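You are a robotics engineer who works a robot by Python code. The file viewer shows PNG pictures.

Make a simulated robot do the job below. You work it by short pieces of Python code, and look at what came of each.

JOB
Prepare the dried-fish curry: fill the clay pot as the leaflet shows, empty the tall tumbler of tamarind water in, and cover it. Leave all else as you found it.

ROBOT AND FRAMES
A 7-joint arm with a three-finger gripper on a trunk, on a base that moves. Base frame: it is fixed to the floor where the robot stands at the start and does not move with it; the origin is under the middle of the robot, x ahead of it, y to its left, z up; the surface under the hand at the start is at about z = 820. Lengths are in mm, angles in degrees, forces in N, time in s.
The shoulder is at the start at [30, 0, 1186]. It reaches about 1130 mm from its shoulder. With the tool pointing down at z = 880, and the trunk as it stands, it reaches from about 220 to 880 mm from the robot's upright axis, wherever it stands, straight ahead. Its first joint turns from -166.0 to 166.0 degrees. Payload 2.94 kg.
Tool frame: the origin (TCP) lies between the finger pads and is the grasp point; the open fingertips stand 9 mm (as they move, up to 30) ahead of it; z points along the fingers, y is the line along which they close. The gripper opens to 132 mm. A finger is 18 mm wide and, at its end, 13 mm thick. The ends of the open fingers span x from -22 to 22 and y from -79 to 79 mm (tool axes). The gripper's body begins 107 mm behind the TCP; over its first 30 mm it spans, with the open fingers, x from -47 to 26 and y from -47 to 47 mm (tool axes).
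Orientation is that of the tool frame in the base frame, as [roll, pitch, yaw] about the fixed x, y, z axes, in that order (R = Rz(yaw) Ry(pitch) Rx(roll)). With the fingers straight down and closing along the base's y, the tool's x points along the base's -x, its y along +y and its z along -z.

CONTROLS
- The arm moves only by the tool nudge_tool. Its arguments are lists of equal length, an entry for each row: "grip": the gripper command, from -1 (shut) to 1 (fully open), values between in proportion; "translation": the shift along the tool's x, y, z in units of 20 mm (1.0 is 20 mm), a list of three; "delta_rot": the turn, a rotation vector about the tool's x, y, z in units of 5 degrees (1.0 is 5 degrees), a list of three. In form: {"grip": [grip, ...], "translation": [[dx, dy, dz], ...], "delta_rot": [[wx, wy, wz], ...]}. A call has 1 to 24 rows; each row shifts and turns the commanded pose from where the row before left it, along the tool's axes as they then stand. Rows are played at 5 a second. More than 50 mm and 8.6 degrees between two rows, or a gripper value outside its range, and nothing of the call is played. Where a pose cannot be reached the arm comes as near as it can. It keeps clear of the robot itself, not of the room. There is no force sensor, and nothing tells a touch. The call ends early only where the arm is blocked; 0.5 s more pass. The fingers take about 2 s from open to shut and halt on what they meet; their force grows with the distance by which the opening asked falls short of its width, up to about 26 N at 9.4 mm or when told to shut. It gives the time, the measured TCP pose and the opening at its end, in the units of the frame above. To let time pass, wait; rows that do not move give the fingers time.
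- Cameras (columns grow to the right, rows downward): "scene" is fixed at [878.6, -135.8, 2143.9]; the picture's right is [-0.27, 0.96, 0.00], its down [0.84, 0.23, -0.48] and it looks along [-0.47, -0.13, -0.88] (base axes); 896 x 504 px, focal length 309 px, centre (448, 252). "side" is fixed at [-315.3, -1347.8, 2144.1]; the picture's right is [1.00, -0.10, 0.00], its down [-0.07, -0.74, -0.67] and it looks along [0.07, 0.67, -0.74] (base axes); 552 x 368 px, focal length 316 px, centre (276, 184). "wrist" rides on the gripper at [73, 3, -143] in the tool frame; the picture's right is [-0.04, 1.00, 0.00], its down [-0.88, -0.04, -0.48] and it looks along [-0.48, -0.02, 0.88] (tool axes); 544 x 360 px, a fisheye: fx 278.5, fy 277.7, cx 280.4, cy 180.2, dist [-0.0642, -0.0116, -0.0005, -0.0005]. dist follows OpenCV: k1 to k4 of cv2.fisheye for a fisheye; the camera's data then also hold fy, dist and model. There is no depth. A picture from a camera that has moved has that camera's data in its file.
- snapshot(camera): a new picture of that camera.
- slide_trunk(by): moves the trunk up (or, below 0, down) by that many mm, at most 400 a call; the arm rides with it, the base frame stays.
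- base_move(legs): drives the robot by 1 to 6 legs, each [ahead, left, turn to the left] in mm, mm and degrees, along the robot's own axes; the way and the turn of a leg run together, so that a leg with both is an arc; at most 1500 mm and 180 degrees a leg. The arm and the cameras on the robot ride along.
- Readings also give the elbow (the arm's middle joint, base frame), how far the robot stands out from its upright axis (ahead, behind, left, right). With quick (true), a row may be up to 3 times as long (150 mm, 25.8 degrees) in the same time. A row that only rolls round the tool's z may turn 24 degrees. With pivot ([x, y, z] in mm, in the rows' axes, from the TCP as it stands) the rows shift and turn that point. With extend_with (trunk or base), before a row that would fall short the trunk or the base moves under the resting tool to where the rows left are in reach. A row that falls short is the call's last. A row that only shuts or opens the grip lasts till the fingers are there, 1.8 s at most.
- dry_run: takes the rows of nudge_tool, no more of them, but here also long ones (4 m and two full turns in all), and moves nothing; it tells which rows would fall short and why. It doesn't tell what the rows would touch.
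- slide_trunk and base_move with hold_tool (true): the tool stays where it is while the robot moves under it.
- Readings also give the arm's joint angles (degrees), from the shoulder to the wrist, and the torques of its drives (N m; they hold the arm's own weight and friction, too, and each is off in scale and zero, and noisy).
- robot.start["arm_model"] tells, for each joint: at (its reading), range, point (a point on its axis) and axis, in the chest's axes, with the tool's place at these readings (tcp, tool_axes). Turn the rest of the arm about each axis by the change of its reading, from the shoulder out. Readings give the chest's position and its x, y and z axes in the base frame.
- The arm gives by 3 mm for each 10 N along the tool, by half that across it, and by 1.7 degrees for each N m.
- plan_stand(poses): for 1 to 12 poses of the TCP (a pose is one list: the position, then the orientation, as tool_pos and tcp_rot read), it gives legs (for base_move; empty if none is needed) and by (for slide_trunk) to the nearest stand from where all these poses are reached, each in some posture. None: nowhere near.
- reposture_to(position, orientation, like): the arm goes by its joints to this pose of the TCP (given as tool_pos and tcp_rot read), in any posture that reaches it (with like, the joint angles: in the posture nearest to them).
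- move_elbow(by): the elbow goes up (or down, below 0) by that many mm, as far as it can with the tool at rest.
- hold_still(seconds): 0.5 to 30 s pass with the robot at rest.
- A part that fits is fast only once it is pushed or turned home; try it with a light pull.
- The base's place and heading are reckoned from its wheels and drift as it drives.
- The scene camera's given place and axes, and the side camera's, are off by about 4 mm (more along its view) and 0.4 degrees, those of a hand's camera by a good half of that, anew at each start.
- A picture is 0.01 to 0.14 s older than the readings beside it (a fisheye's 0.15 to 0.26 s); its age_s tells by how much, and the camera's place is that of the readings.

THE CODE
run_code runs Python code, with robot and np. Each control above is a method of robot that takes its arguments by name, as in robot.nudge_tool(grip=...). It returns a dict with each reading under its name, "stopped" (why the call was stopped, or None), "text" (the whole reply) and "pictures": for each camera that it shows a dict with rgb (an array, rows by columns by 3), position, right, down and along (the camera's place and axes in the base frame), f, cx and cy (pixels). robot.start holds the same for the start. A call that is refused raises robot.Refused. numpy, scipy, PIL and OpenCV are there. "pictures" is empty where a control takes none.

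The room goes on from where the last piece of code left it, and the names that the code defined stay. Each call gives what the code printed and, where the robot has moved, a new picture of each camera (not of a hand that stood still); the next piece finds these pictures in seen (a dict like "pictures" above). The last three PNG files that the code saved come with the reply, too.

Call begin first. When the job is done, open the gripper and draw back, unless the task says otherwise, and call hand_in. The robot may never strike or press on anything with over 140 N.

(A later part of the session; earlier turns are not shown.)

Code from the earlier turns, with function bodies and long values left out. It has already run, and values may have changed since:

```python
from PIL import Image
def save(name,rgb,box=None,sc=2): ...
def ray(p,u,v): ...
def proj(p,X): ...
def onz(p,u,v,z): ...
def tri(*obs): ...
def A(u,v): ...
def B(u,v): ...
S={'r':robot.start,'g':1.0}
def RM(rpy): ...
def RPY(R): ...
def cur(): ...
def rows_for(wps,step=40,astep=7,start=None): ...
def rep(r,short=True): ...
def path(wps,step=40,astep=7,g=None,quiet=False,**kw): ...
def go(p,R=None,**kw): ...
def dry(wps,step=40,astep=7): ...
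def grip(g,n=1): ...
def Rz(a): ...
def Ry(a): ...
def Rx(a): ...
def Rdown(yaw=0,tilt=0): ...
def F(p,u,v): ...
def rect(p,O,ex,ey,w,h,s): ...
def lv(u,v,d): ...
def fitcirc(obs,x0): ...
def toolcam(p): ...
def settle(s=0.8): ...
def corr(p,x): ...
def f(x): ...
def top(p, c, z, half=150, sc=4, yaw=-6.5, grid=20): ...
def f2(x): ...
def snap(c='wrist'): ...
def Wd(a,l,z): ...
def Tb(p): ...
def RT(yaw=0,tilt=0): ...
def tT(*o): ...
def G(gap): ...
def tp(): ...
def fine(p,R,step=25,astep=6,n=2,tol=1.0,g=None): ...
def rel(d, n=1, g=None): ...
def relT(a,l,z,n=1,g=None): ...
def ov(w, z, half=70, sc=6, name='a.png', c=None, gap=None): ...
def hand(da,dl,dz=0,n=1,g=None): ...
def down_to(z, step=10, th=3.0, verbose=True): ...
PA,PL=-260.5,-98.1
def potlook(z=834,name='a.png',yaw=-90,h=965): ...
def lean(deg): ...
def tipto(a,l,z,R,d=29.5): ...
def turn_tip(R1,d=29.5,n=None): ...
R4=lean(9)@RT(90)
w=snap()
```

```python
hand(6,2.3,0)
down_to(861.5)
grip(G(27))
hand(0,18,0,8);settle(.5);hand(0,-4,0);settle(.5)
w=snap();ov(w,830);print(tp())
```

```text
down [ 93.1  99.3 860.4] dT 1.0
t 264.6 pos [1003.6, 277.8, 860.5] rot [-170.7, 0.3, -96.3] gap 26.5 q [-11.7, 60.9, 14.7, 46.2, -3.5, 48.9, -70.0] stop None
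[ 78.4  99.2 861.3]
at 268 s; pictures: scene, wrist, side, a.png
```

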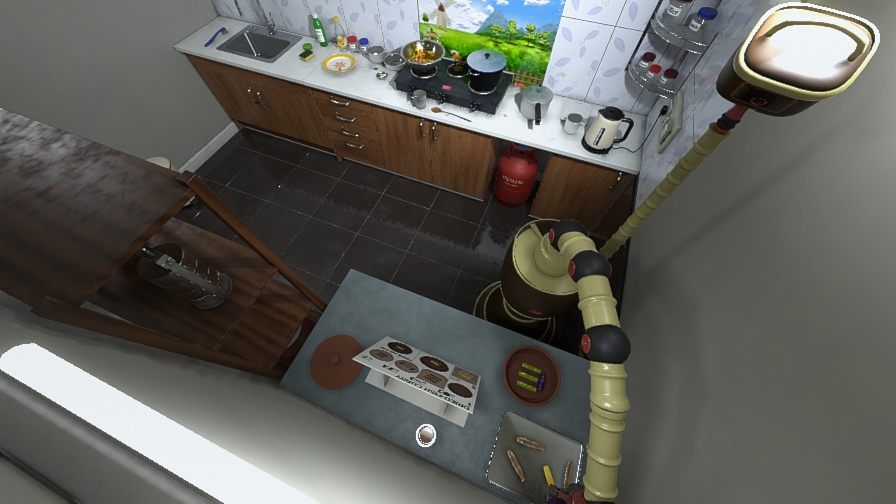

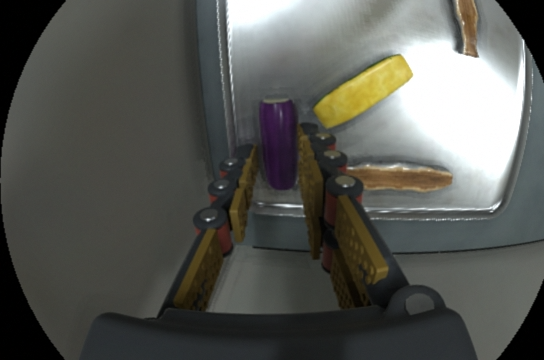

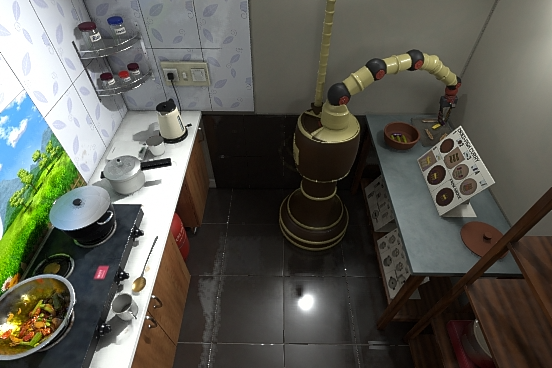

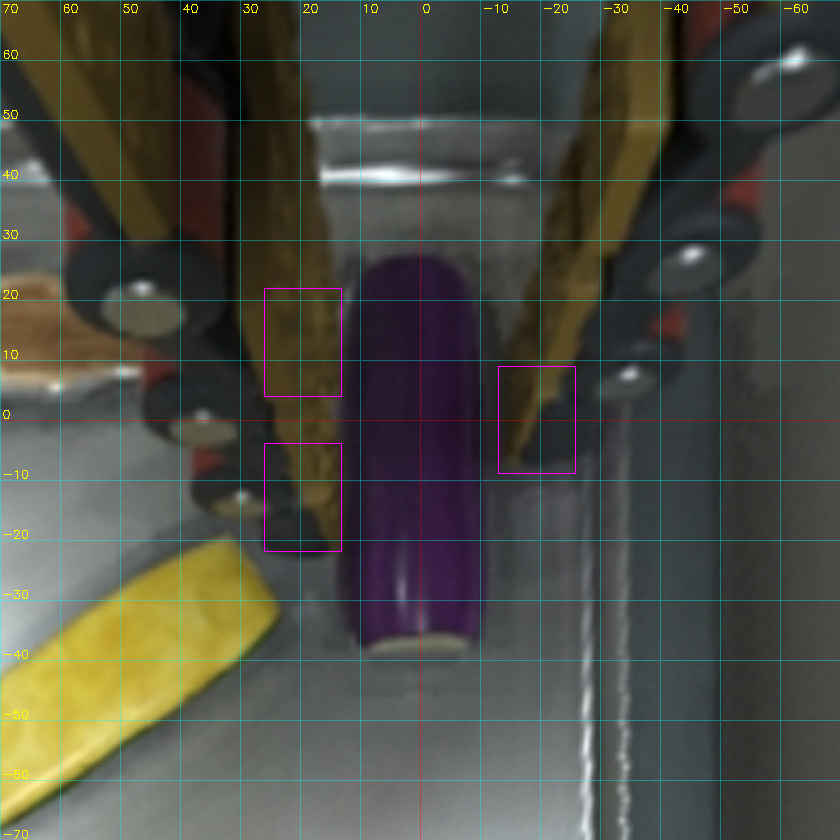

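```python
turn_tip(lean(2.5)@RT(90));hand(-3,0.5,0)
down_to(859)
grip(G(18));settle(.5);print(S['r']['finger_gap'],tp())
relT(-3,0,15,3);settle(.5);print(S['r']['finger_gap']);w=snap();ov(w,tp()[2]-27,60,5,name='c.png')
relT(-30,-10,92,4);print(S['r']['finger_gap'])
fine(Wd(PA,PL-56,965),RT(0),step=30,n=1)
fine(Wd(PA+2,PL-56,892),RT(0),step=15)
w=snap();ov(w,834,100,5,c=Wd(PA,PL,0));print(S['r']['finger_gap'])
```

```text
down [ 83.1  98.1 860.2] dT 0.4
t 272.4 pos [993.4, 278.2, 859.9] rot [-177.6, -0.2, -96.6] gap 23.5 q [-11.2, 65.8, 11.0, 41.4, -0.9, 59.0, -71.8] stop None
23.5 [ 82.8  98.3 859.9]
23.5
23.5
at [-259.7 -154.9  966.3] err [ 0.7 -0.9  1.3] rot [179.8, 0.4, 173.4] gap 23.5 q [6.9, 4.5, 35.2, 108.3, 0.6, 31.5, -0.9]
at [-258.5 -155.8  892. ] err [-0.2 -1.7  0. ] rot [180.0, -0.1, 173.5] gap 23.5 q [7.0, 10.8, 39.2, 105.6, 0.4, 24.4, -0.9]
23.5
at 285 s; pictures: scene, wrist, side, c.png, a.png
```

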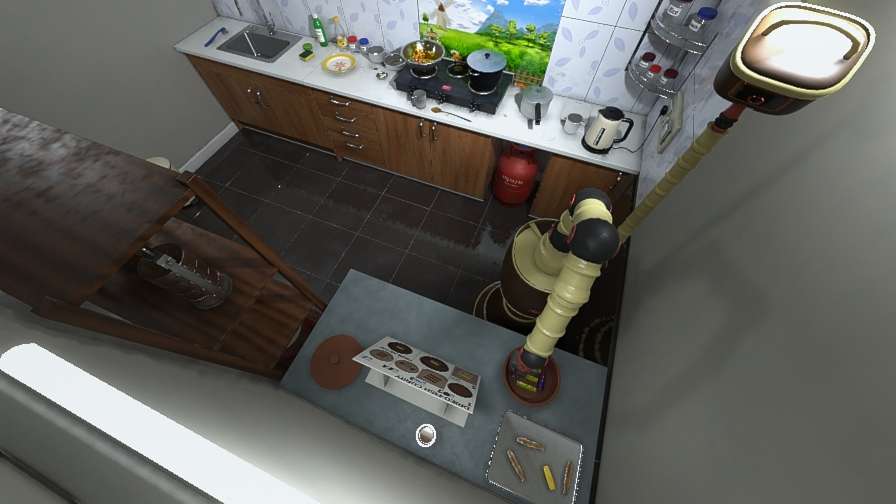

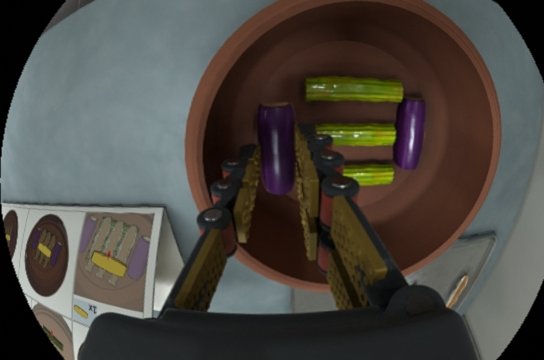

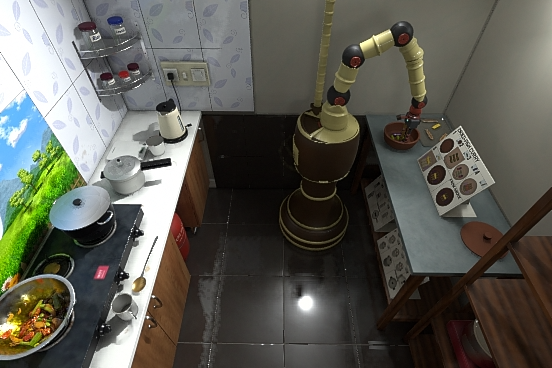

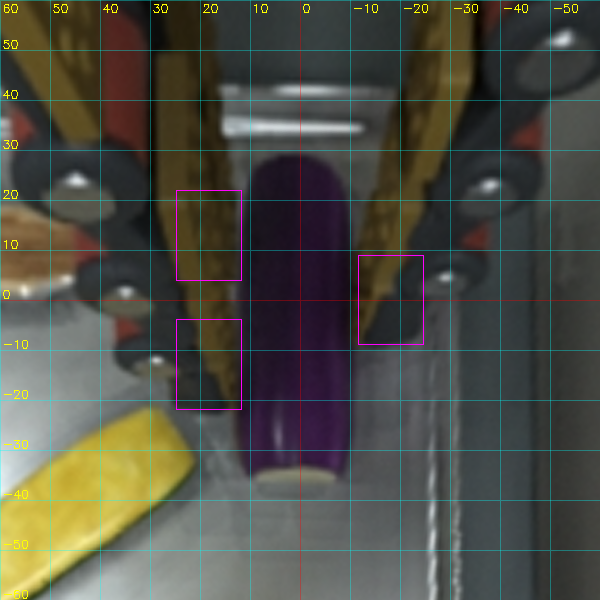

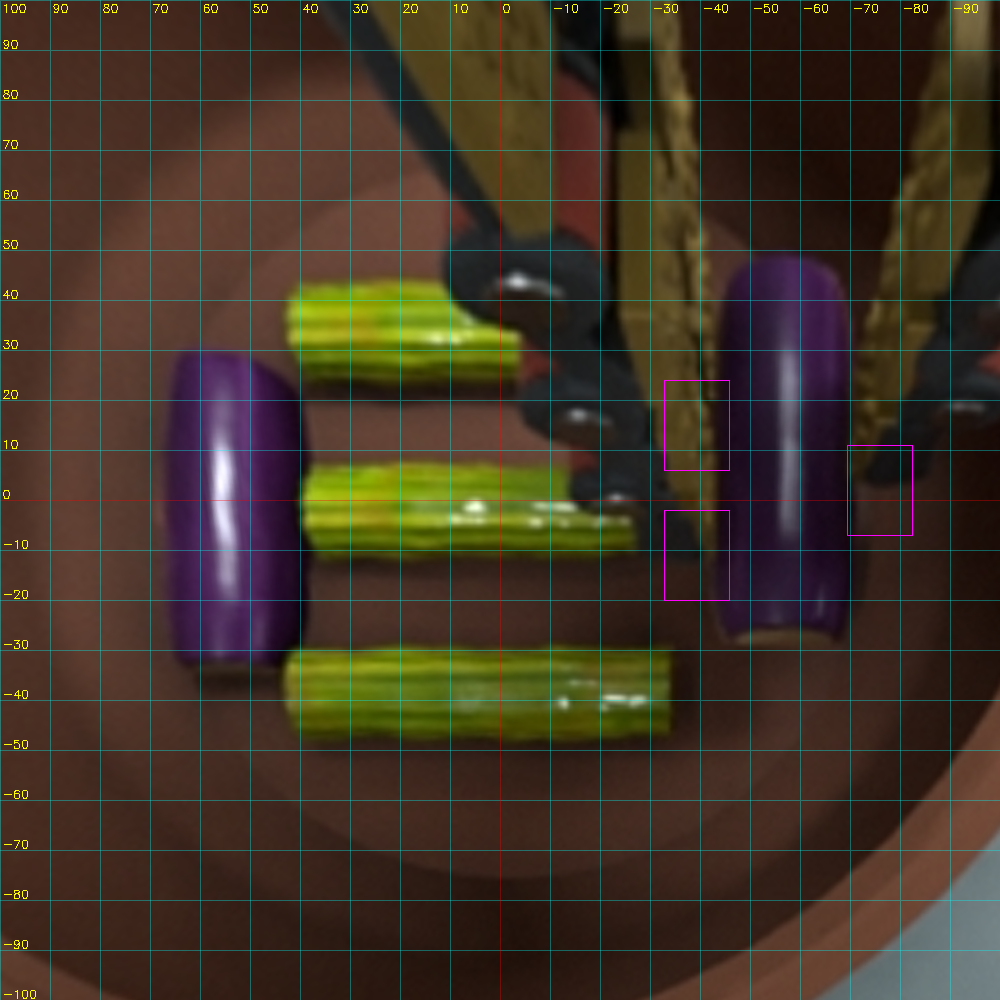

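```python
hand(0.5,1.5,0)
down_to(872,th=1.2)
grip(G(27.5));settle(.6)
hand(0,1,20,3);rel([0,0,75],3)
potlook(yaw=0);
# fish 1: tail (-47.5,18), head (-40,-80)
fy=np.degrees(np.arctan2(18+80,-47.5+40));print(fy)
path([(Wd(-60,-30,965),RT(fy))],g=G(36),quiet=True)
fine(Wd(-43.7,-31,888),RT(fy))
w=snap();ov(w,831,name='b.png');
```

```text
down [-259.4 -152.1  871. ] dT 0.4
t 291.6 pos [625.0, 68.4, 870.5] rot [180.0, -0.2, 173.5] gap 27.4 q [6.7, 12.8, 40.3, 104.6, 0.4, 22.2, -0.5] stop None
at [-260.4  -98.7  966.7] err [ 0.  -0.6  1.7] rot [-179.9, -0.1, 173.5] gap 100.0 q [-0.4, 4.3, 34.8, 107.7, -0.2, 33.1, 7.0]
94.37635038948414
at [-44.  -32.5 888.4] err [-0.5 -1.4  0.4] rot [180.0, 0.1, -92.3] gap 36.1 q [-3.6, 37.2, 26.4, 72.2, 0.3, 43.8, -84.3]
at 305 s; pictures: scene, wrist, side, a.png, b.png
```

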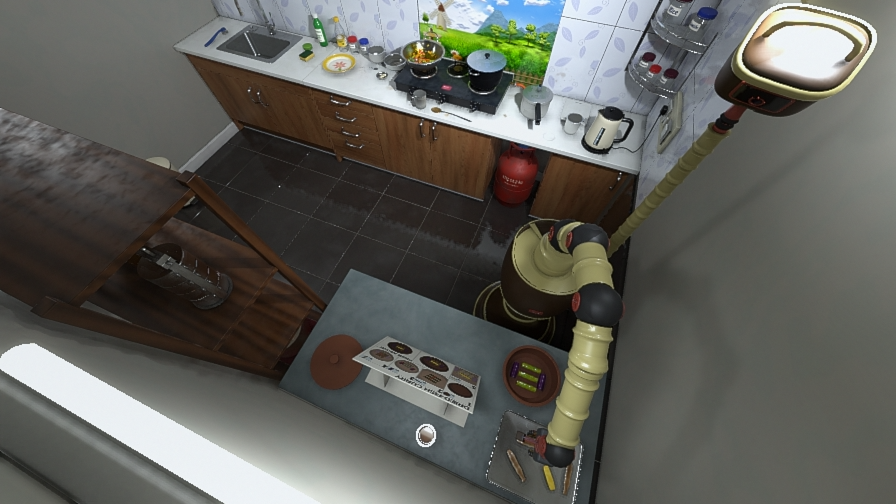

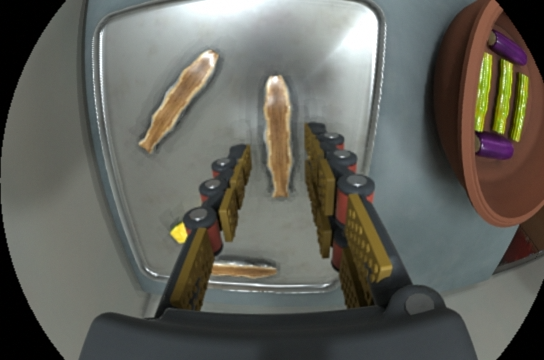

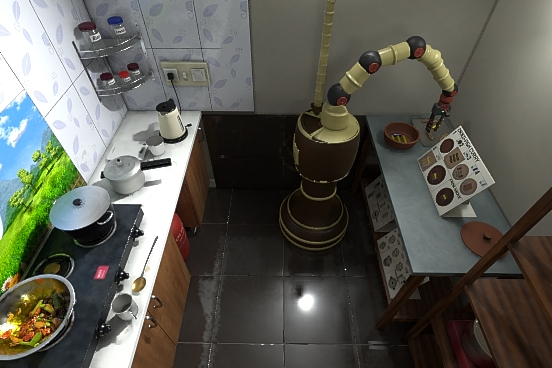

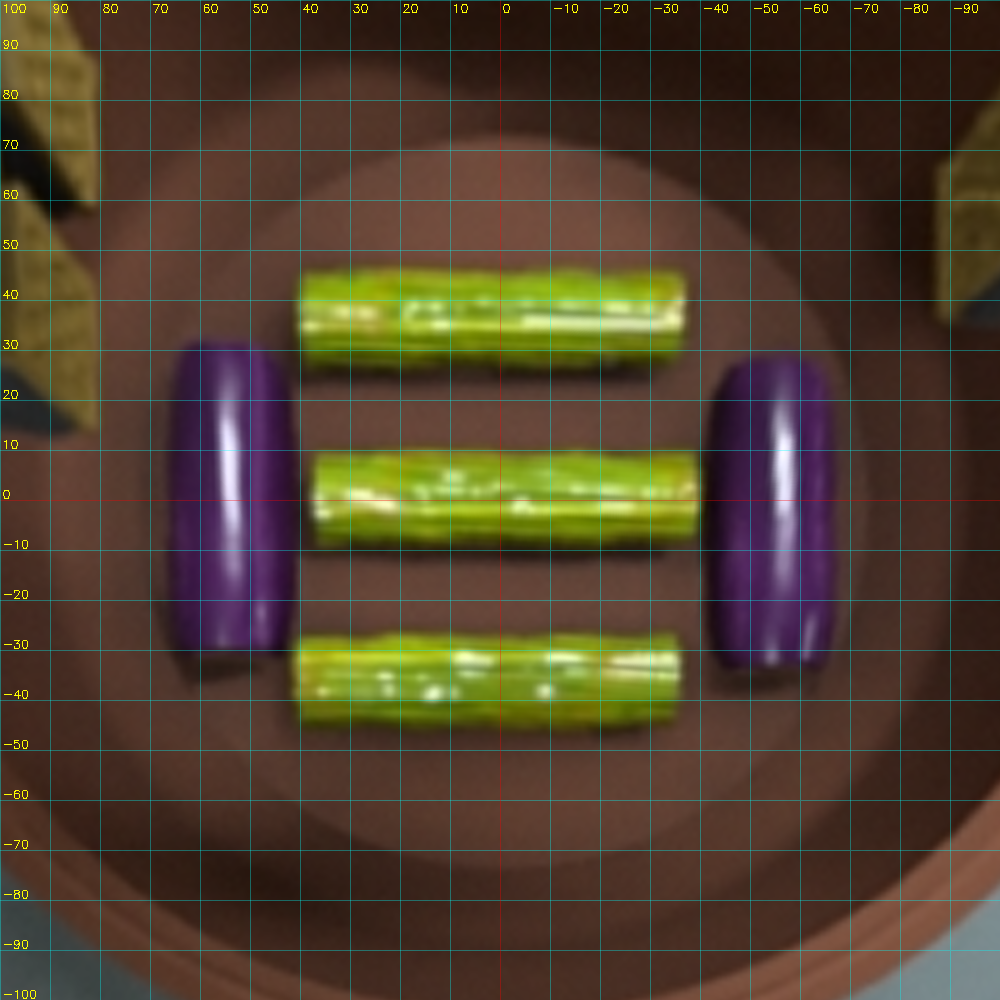

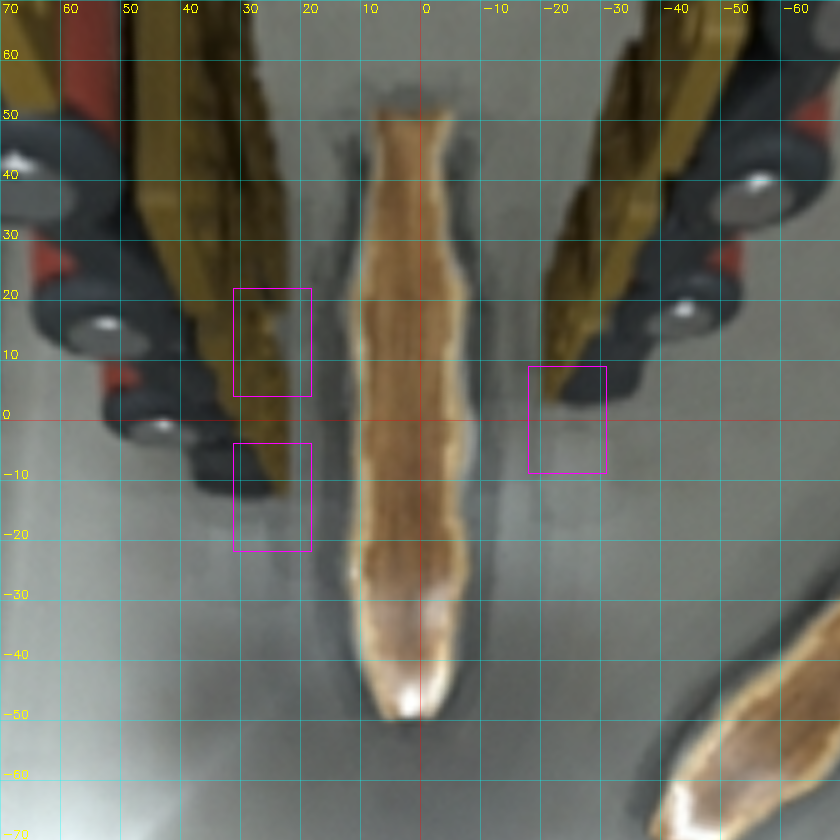

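```python
hand(0.5,2,0,g=G(32));grip(G(32))
down_to(856.5)
grip(G(16));settle(.5);print(S['r']['finger_gap'],tp());zf=tp()[2]
rel([0,0,20],3);settle(.5);print(S['r']['finger_gap']);w=snap();ov(w,tp()[2]-zf+831,70,5,name='c.png')
rel([0,0,88],3)
fine(Wd(PA,PL+27,965),RT(0),step=30,n=1)
fine(Wd(PA,PL+27,892),RT(0),step=15)
w=snap();ov(w,834,100,5,c=Wd(PA,PL,0));print(S['r']['finger_gap'])
```

```text
t 306.0 pos [849.7, 163.4, 886.7] rot [179.8, 0.1, -92.3] gap 32.0 q [-3.8, 37.2, 26.5, 72.3, 0.1, 43.8, -84.1] stop None
down [-46.6 -31.9 859.2] dT 0.0
t 312.1 pos [849.9, 162.6, 857.3] rot [179.8, 0.1, -92.3] gap 20.6 q [-3.8, 39.6, 27.3, 71.3, 0.0, 41.7, -84.0] stop None
20.6 [-46.6 -32.8 857.3]
20.6
at [-261.3  -70.6  963.9] err [-0.7  0.6 -1.1] rot [-179.9, -0.1, 173.8] gap 20.6 q [-3.9, 4.2, 35.5, 106.8, -0.1, 33.2, 10.2]
at [-258.8  -71.8  892. ] err [ 1.6 -0.8  0. ] rot [-179.9, 0.1, 173.6] gap 20.6 q [-3.7, 10.8, 39.7, 104.1, -0.2, 25.0, 10.1]
20.6
at 324 s; pictures: scene, wrist, side, c.png, a.png
```

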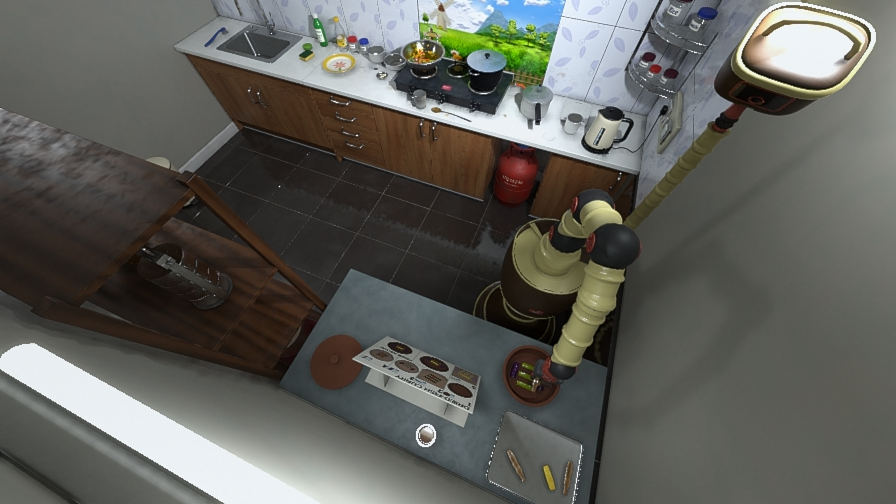

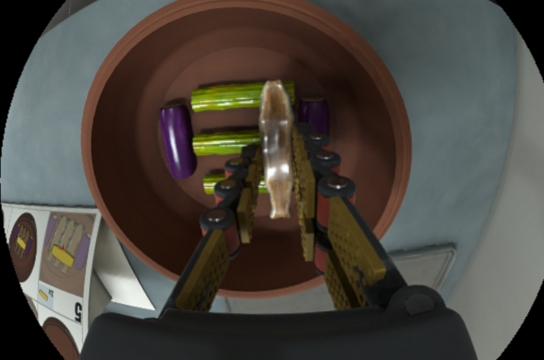

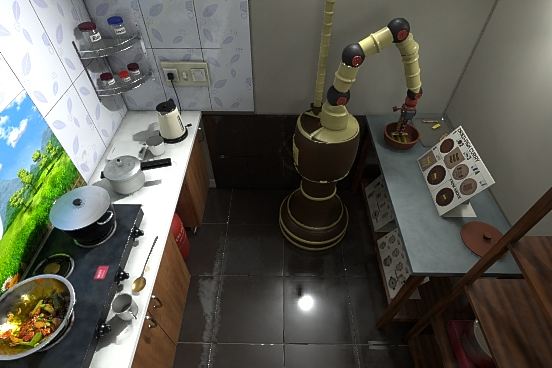

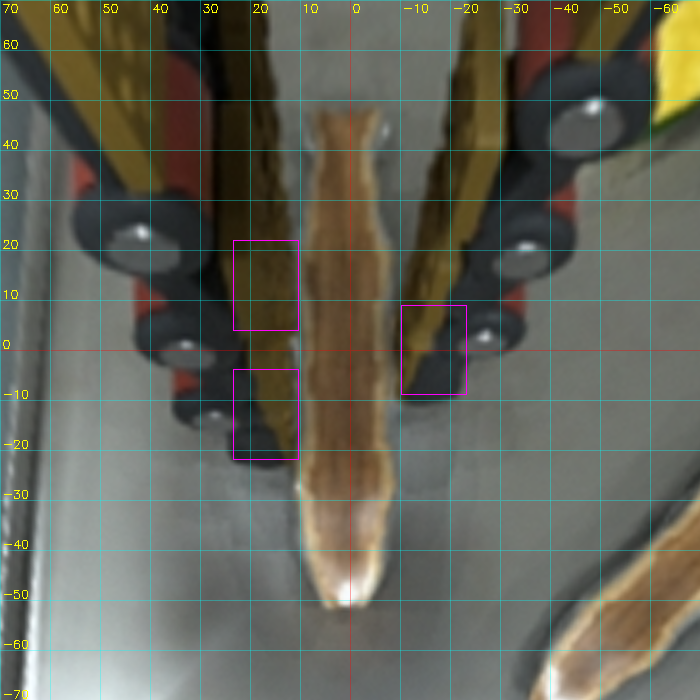

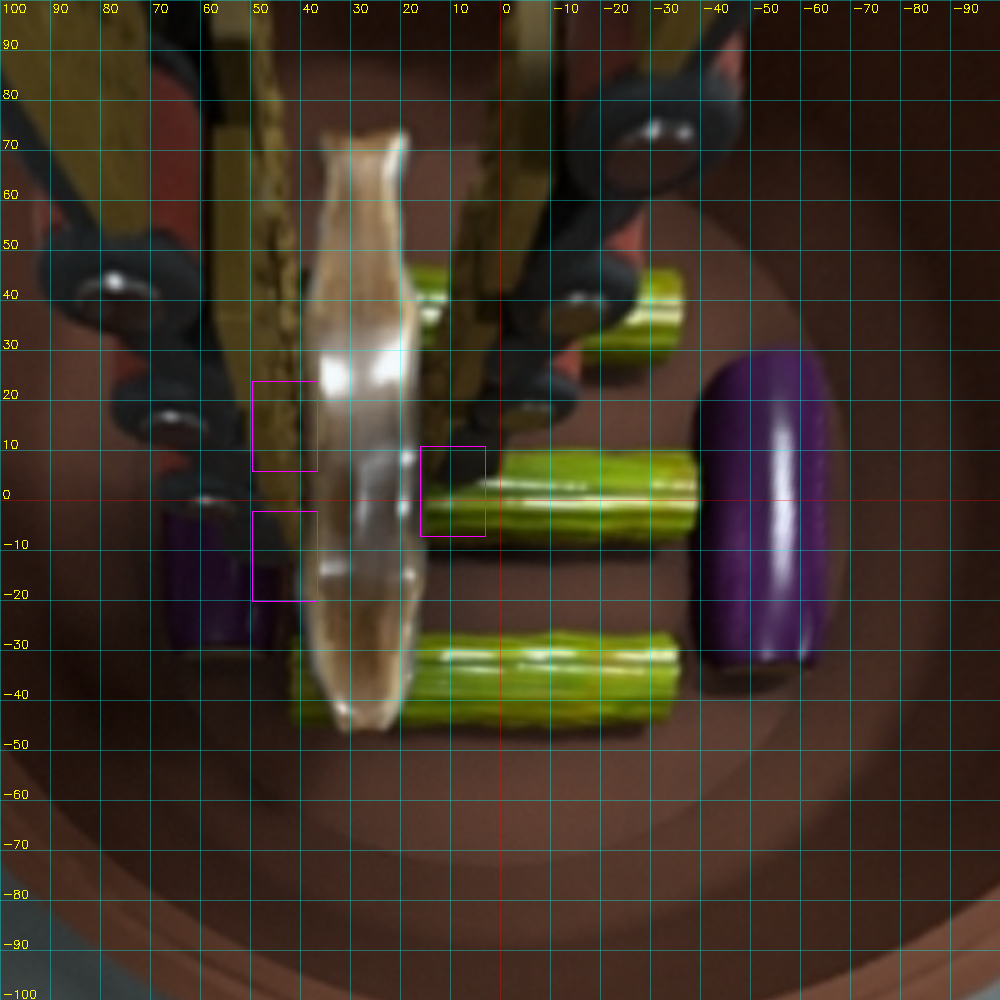

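```python
hand(0.5,0.5,0)
down_to(873.5,th=1.2)
grip(G(26));settle(.6)
rel([0,0,20],3);rel([0,0,72],3)
potlook(z=848,yaw=0);
# fish 2: tail (68,-23), head (4,-97)
fy=np.degrees(np.arctan2(-23+97,68-4));print(fy)
path([(Wd(0,-60,965),RT(fy))],g=G(32),quiet=True)
fine(Wd(36,-60,888),RT(fy))
w=snap();ov(w,831,name='b.png');
```

```text
touch [-258.3  -72.3  874.8] cmd 873.5 1.509999999999998
t 329.9 pos [634.6, 148.1, 875.3] rot [-179.9, 0.0, 173.1] gap 26.2 q [-3.8, 12.7, 40.7, 103.1, -0.3, 23.3, 10.8] stop None
at [-261.   -97.6  964.6] err [-0.5  0.6 -0.4] rot [-179.9, -0.1, 173.7] gap 99.9 q [-0.4, 3.8, 35.7, 107.2, 0.1, 33.1, 6.5]
49.1446237411043
at [ 35.  -60.6 887.7] err [-1.1 -0.5 -0.3] rot [-179.7, -0.4, -137.1] gap 32.1 q [-0.7, 48.8, 20.5, 57.7, -0.6, 52.8, -41.9]
at 341 s; pictures: scene, wrist, side, a.png, b.png
```

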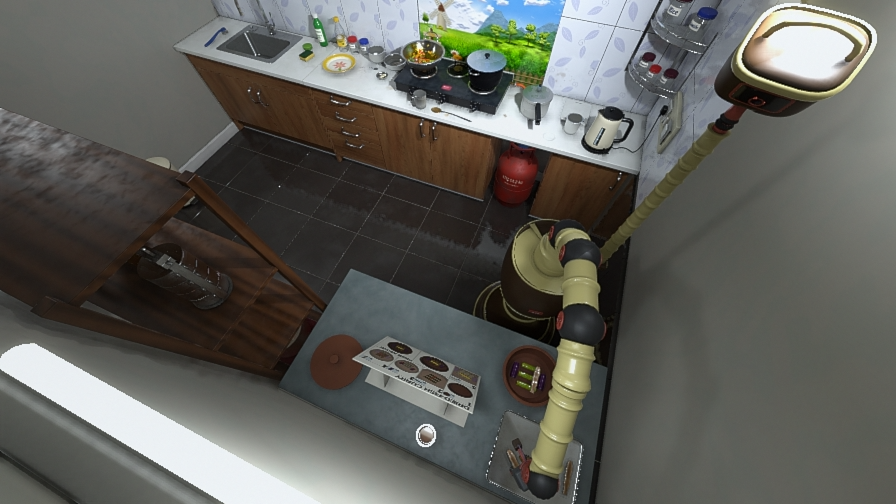

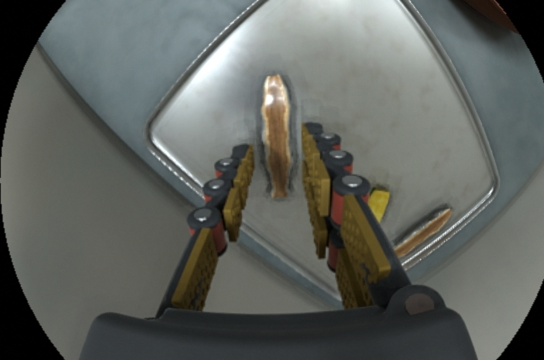

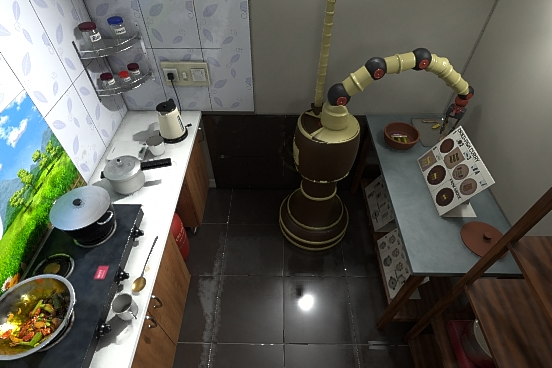

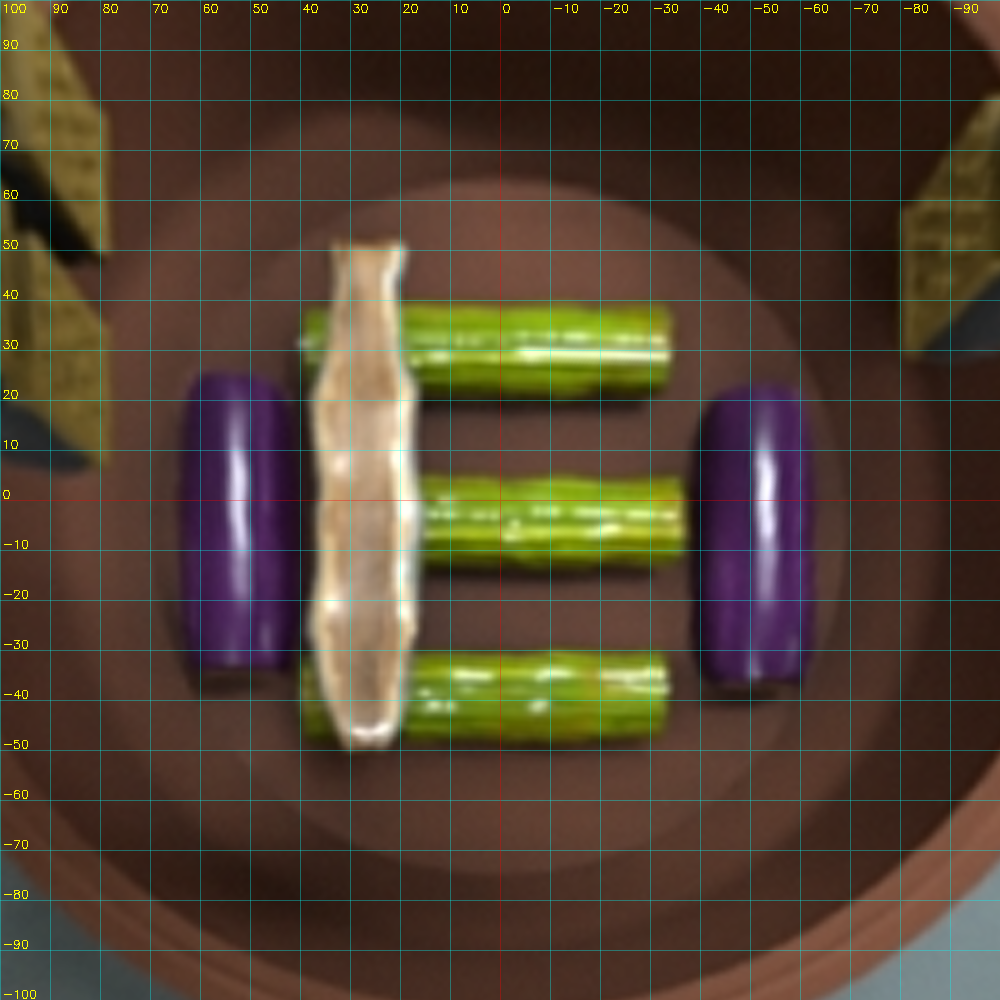

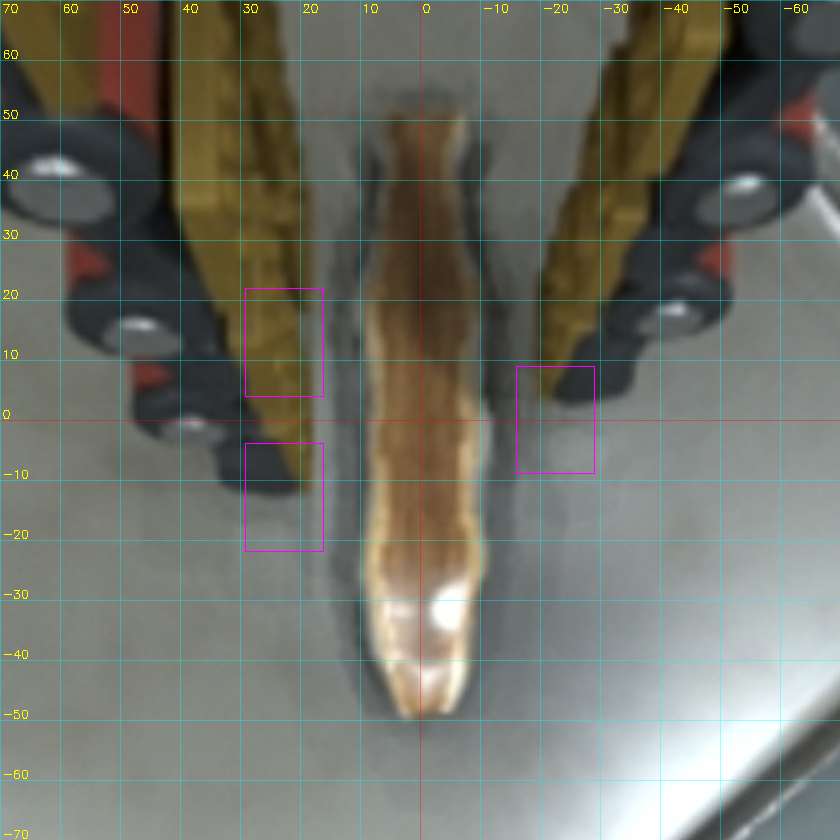

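```python
hand(0.5,-0.7,0)
down_to(857)
grip(G(16));settle(.5);print(S['r']['finger_gap'],tp());zf=tp()[2]
rel([0,0,20],3);settle(.5);print(S['r']['finger_gap']);w=snap();ov(w,tp()[2]-zf+831,70,5,name='c.png')
relT(-20,0,88,3)
fine(Wd(PA,PL-25,965),RT(0),step=30,n=1)
fine(Wd(PA+1,PL-25,892),RT(0),step=15)
w=snap();ov(w,848,100,5,c=Wd(PA,PL,0));print(S['r']['finger_gap'])
```

```text
down [ 35.9 -61.5 857.2] dT 0.1
t 347.9 pos [929.2, 124.4, 857.3] rot [-179.7, -0.5, -137.1] gap 20.4 q [-0.6, 51.3, 20.9, 56.4, -0.7, 51.1, -41.9] stop None
20.4 [ 36.4 -61.9 857.3]
20.4
at [-261.3 -124.1  963.4] err [-0.9 -0.9 -1.6] rot [179.8, 0.1, 173.5] gap 20.4 q [2.9, 3.0, 36.7, 107.1, 0.4, 32.8, 3.2]
at [-260.9 -122.7  891.2] err [-1.3  0.5 -0.8] rot [180.0, -0.1, 173.6] gap 20.4 q [2.7, 9.6, 41.0, 104.5, 0.2, 24.7, 3.5]
20.4
at 358 s; pictures: scene, wrist, side, c.png, a.png
```

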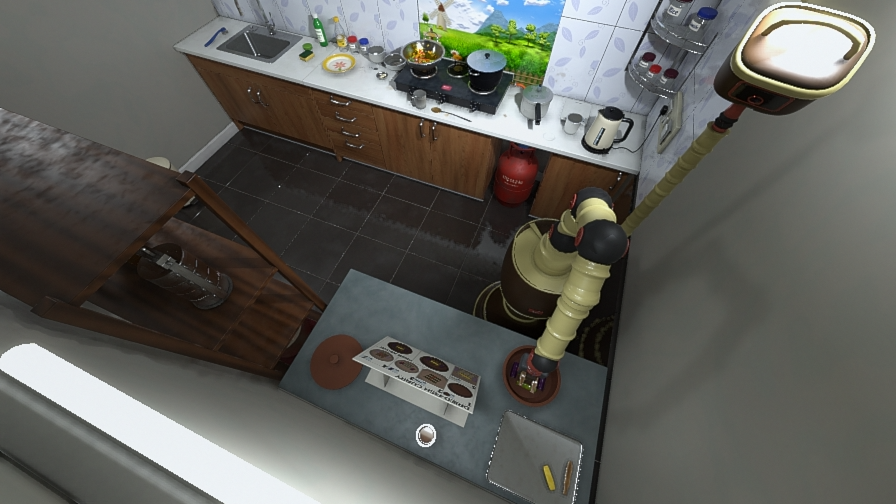

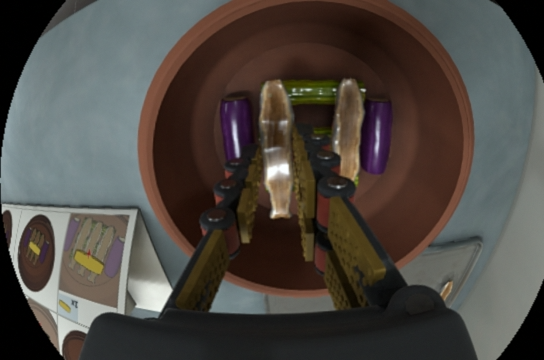

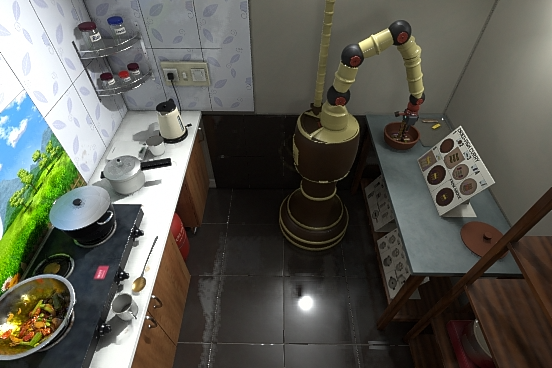

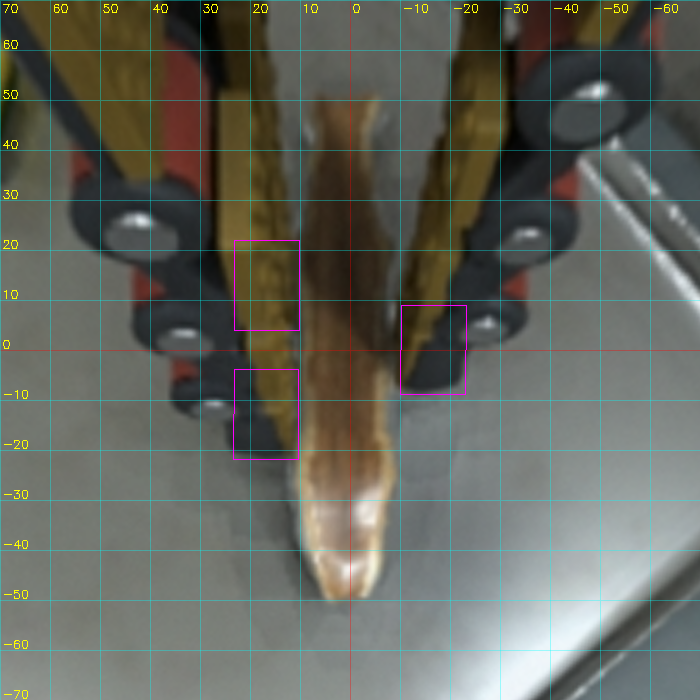

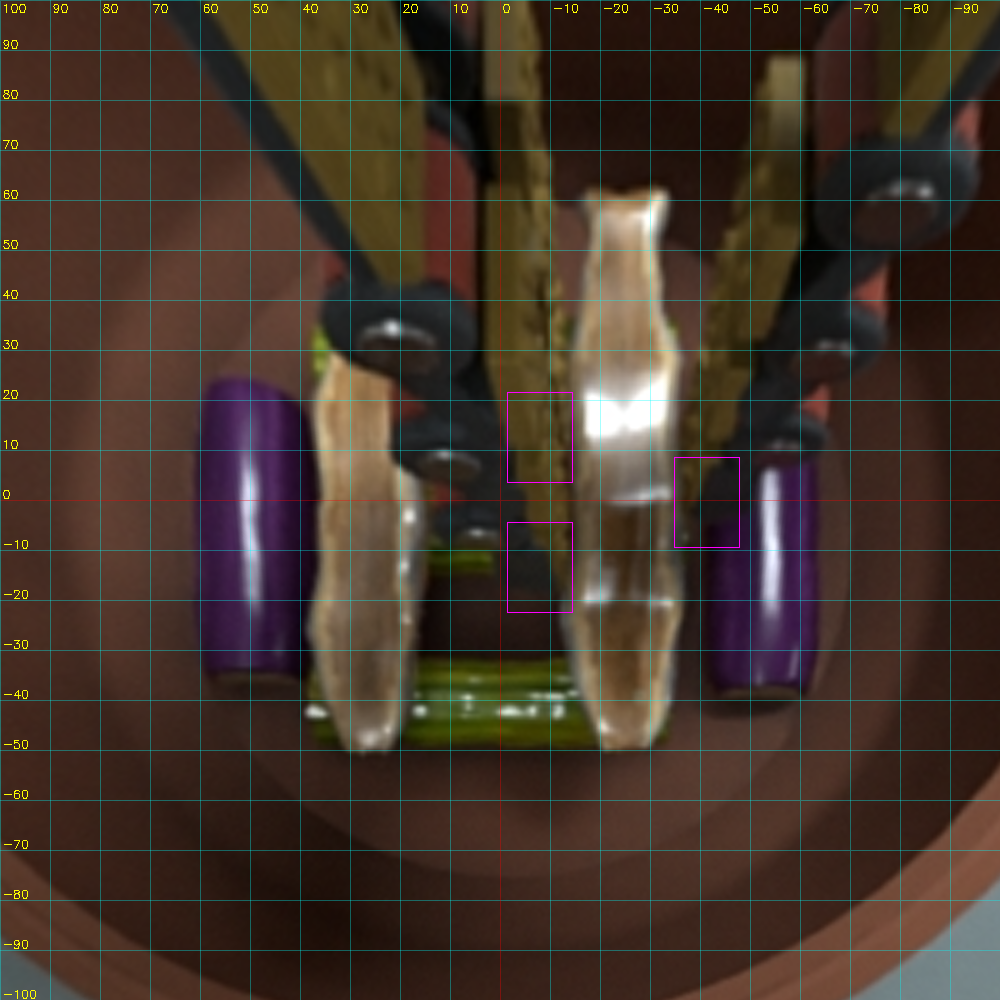

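```python
hand(1,0,0)
down_to(873.5,th=1.2)
grip(G(26));settle(.6)
rel([0,0,20],3);rel([0,0,72],3)
potlook(z=848,yaw=0);
path([(Wd(-20,100,965),RT(0))],g=G(32),quiet=True)
fine(Wd(3.5,112,888),RT(0))
w=snap();ov(w,831,name='b.png');
```

```text
touch [-257.9 -122.9  874. ] cmd 873.5 1.9899999999999984
t 364.8 pos [628.4, 98.7, 873.1] rot [179.9, 0.1, 173.6] gap 26.0 q [2.8, 11.4, 42.1, 103.5, 0.3, 22.6, 3.3] stop None
at [-258.7  -98.   965. ] err [ 1.8 -0.1  0. ] rot [-179.5, -0.2, 173.5] gap 100.1 q [-0.5, 3.6, 36.5, 106.3, -0.6, 33.6, 7.4]
at [  3.6 111.4 887.4] err [ 0.  -0.6 -0.6] rot [180.0, 0.1, 173.5] gap 31.9 q [-13.7, 50.0, 20.2, 55.5, 0.2, 53.9, 20.0]
at 377 s; pictures: scene, wrist, side, a.png, b.png
```

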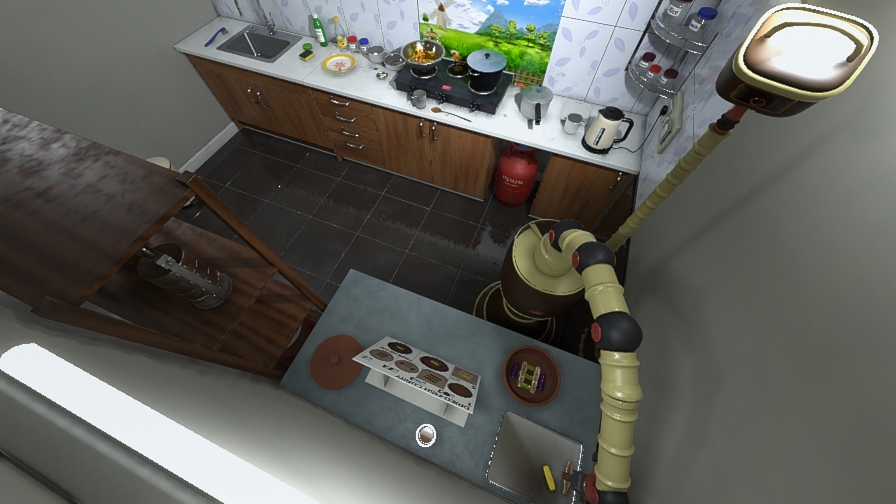

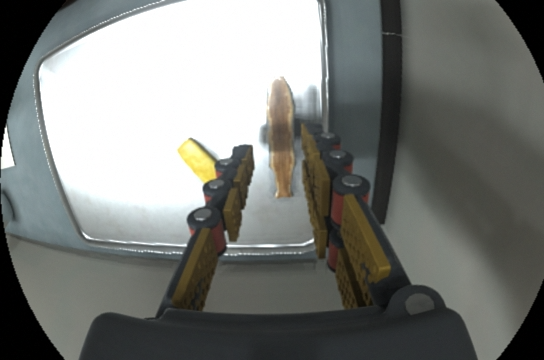

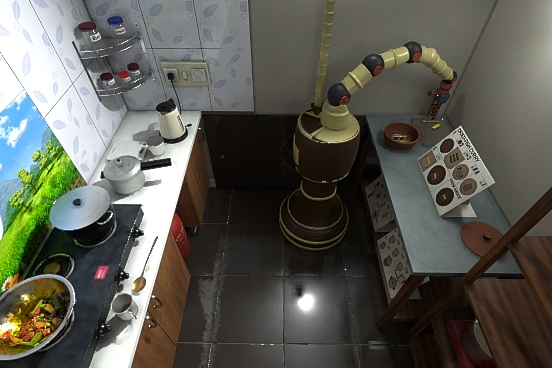

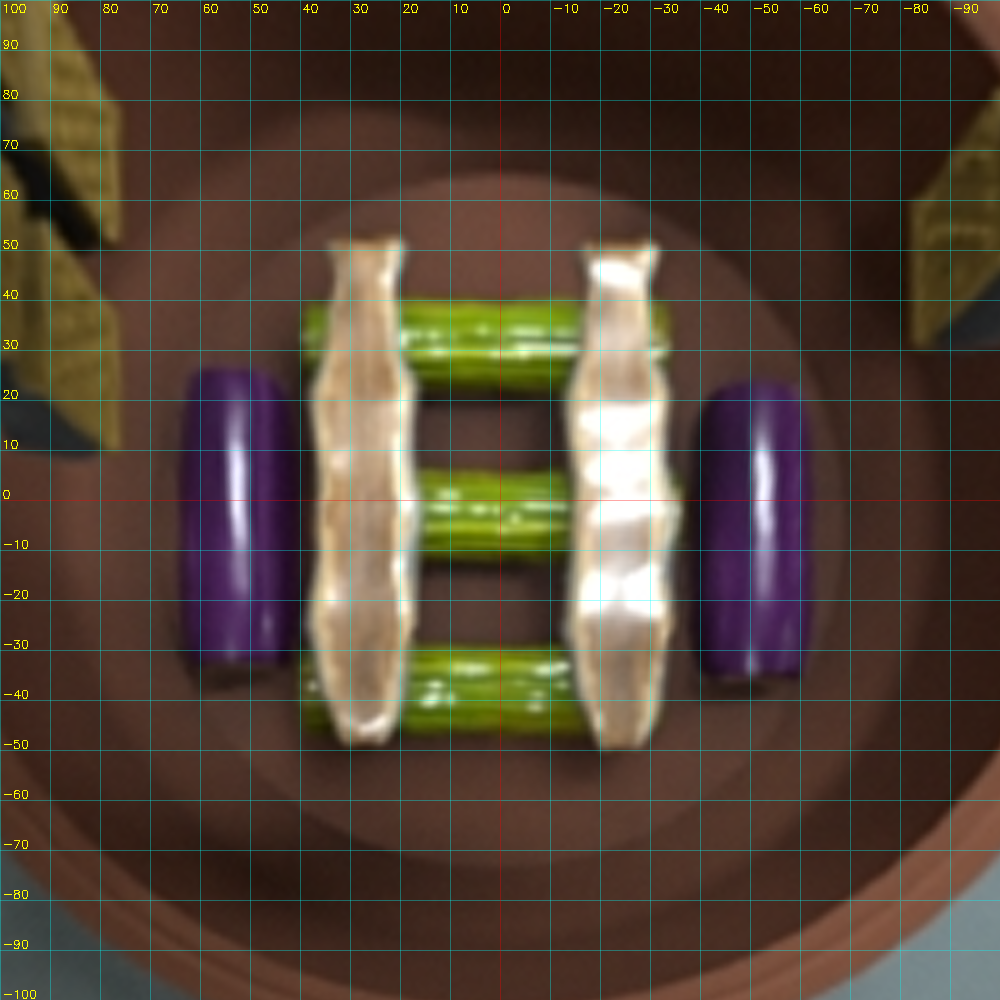

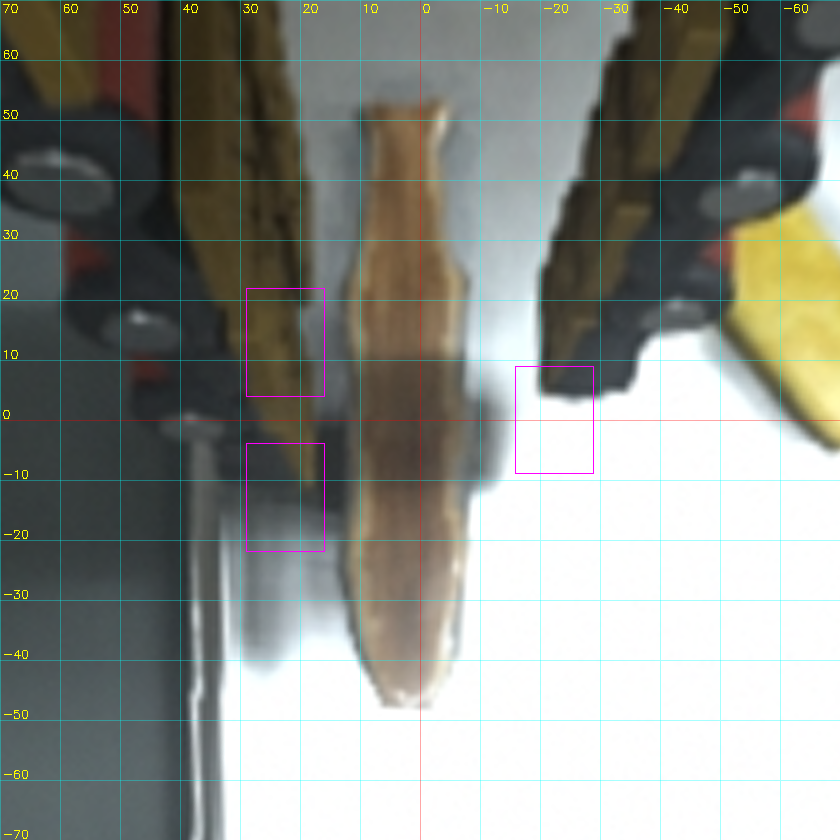

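```python
hand(1.5,2.5,0,g=G(29));grip(G(29))
down_to(857.5)
grip(G(16));settle(.5);print(S['r']['finger_gap'],tp());zf=tp()[2]
rel([0,0,20],3);settle(.5);print(S['r']['finger_gap']);w=snap();ov(w,tp()[2]-zf+831,70,5,name='c.png')
relT(-20,-10,88,3)
fine(Wd(PA,PL+1,965),RT(0),step=30,n=1)
fine(Wd(PA+1,PL+1.3,894),RT(0),step=15)
w=snap();ov(w,848,100,5,c=Wd(PA,PL,0));print(S['r']['finger_gap'])
```

```text
t 378.7 pos [919.2, 303.2, 886.9] rot [179.8, 0.3, 173.4] gap 29.1 q [-13.9, 50.2, 20.1, 55.2, 0.1, 53.8, 20.3] stop None
down [  4.5 113.2 859. ] dT -0.1
t 385.1 pos [918.0, 302.9, 861.2] rot [179.8, 0.2, 173.4] gap 16.2 q [-13.9, 52.4, 20.6, 54.3, 0.1, 52.1, 20.3] stop None
16.2 [  5.1 114.2 861.1]
16.2
at [-260.5  -97.1  962.7] err [ 0.  -0.  -2.3] rot [-179.9, -0.1, 174.0] gap 16.2 q [-0.5, 3.1, 37.3, 106.1, 0.0, 33.4, 6.5]
at [-259.5  -97.2  894.1] err [-0.  -0.4  0.1] rot [-179.9, -0.4, 173.5] gap 16.2 q [-0.4, 9.5, 41.3, 103.4, -0.2, 26.0, 7.1]
16.2
at 397 s; pictures: scene, wrist, side, c.png, a.png
```

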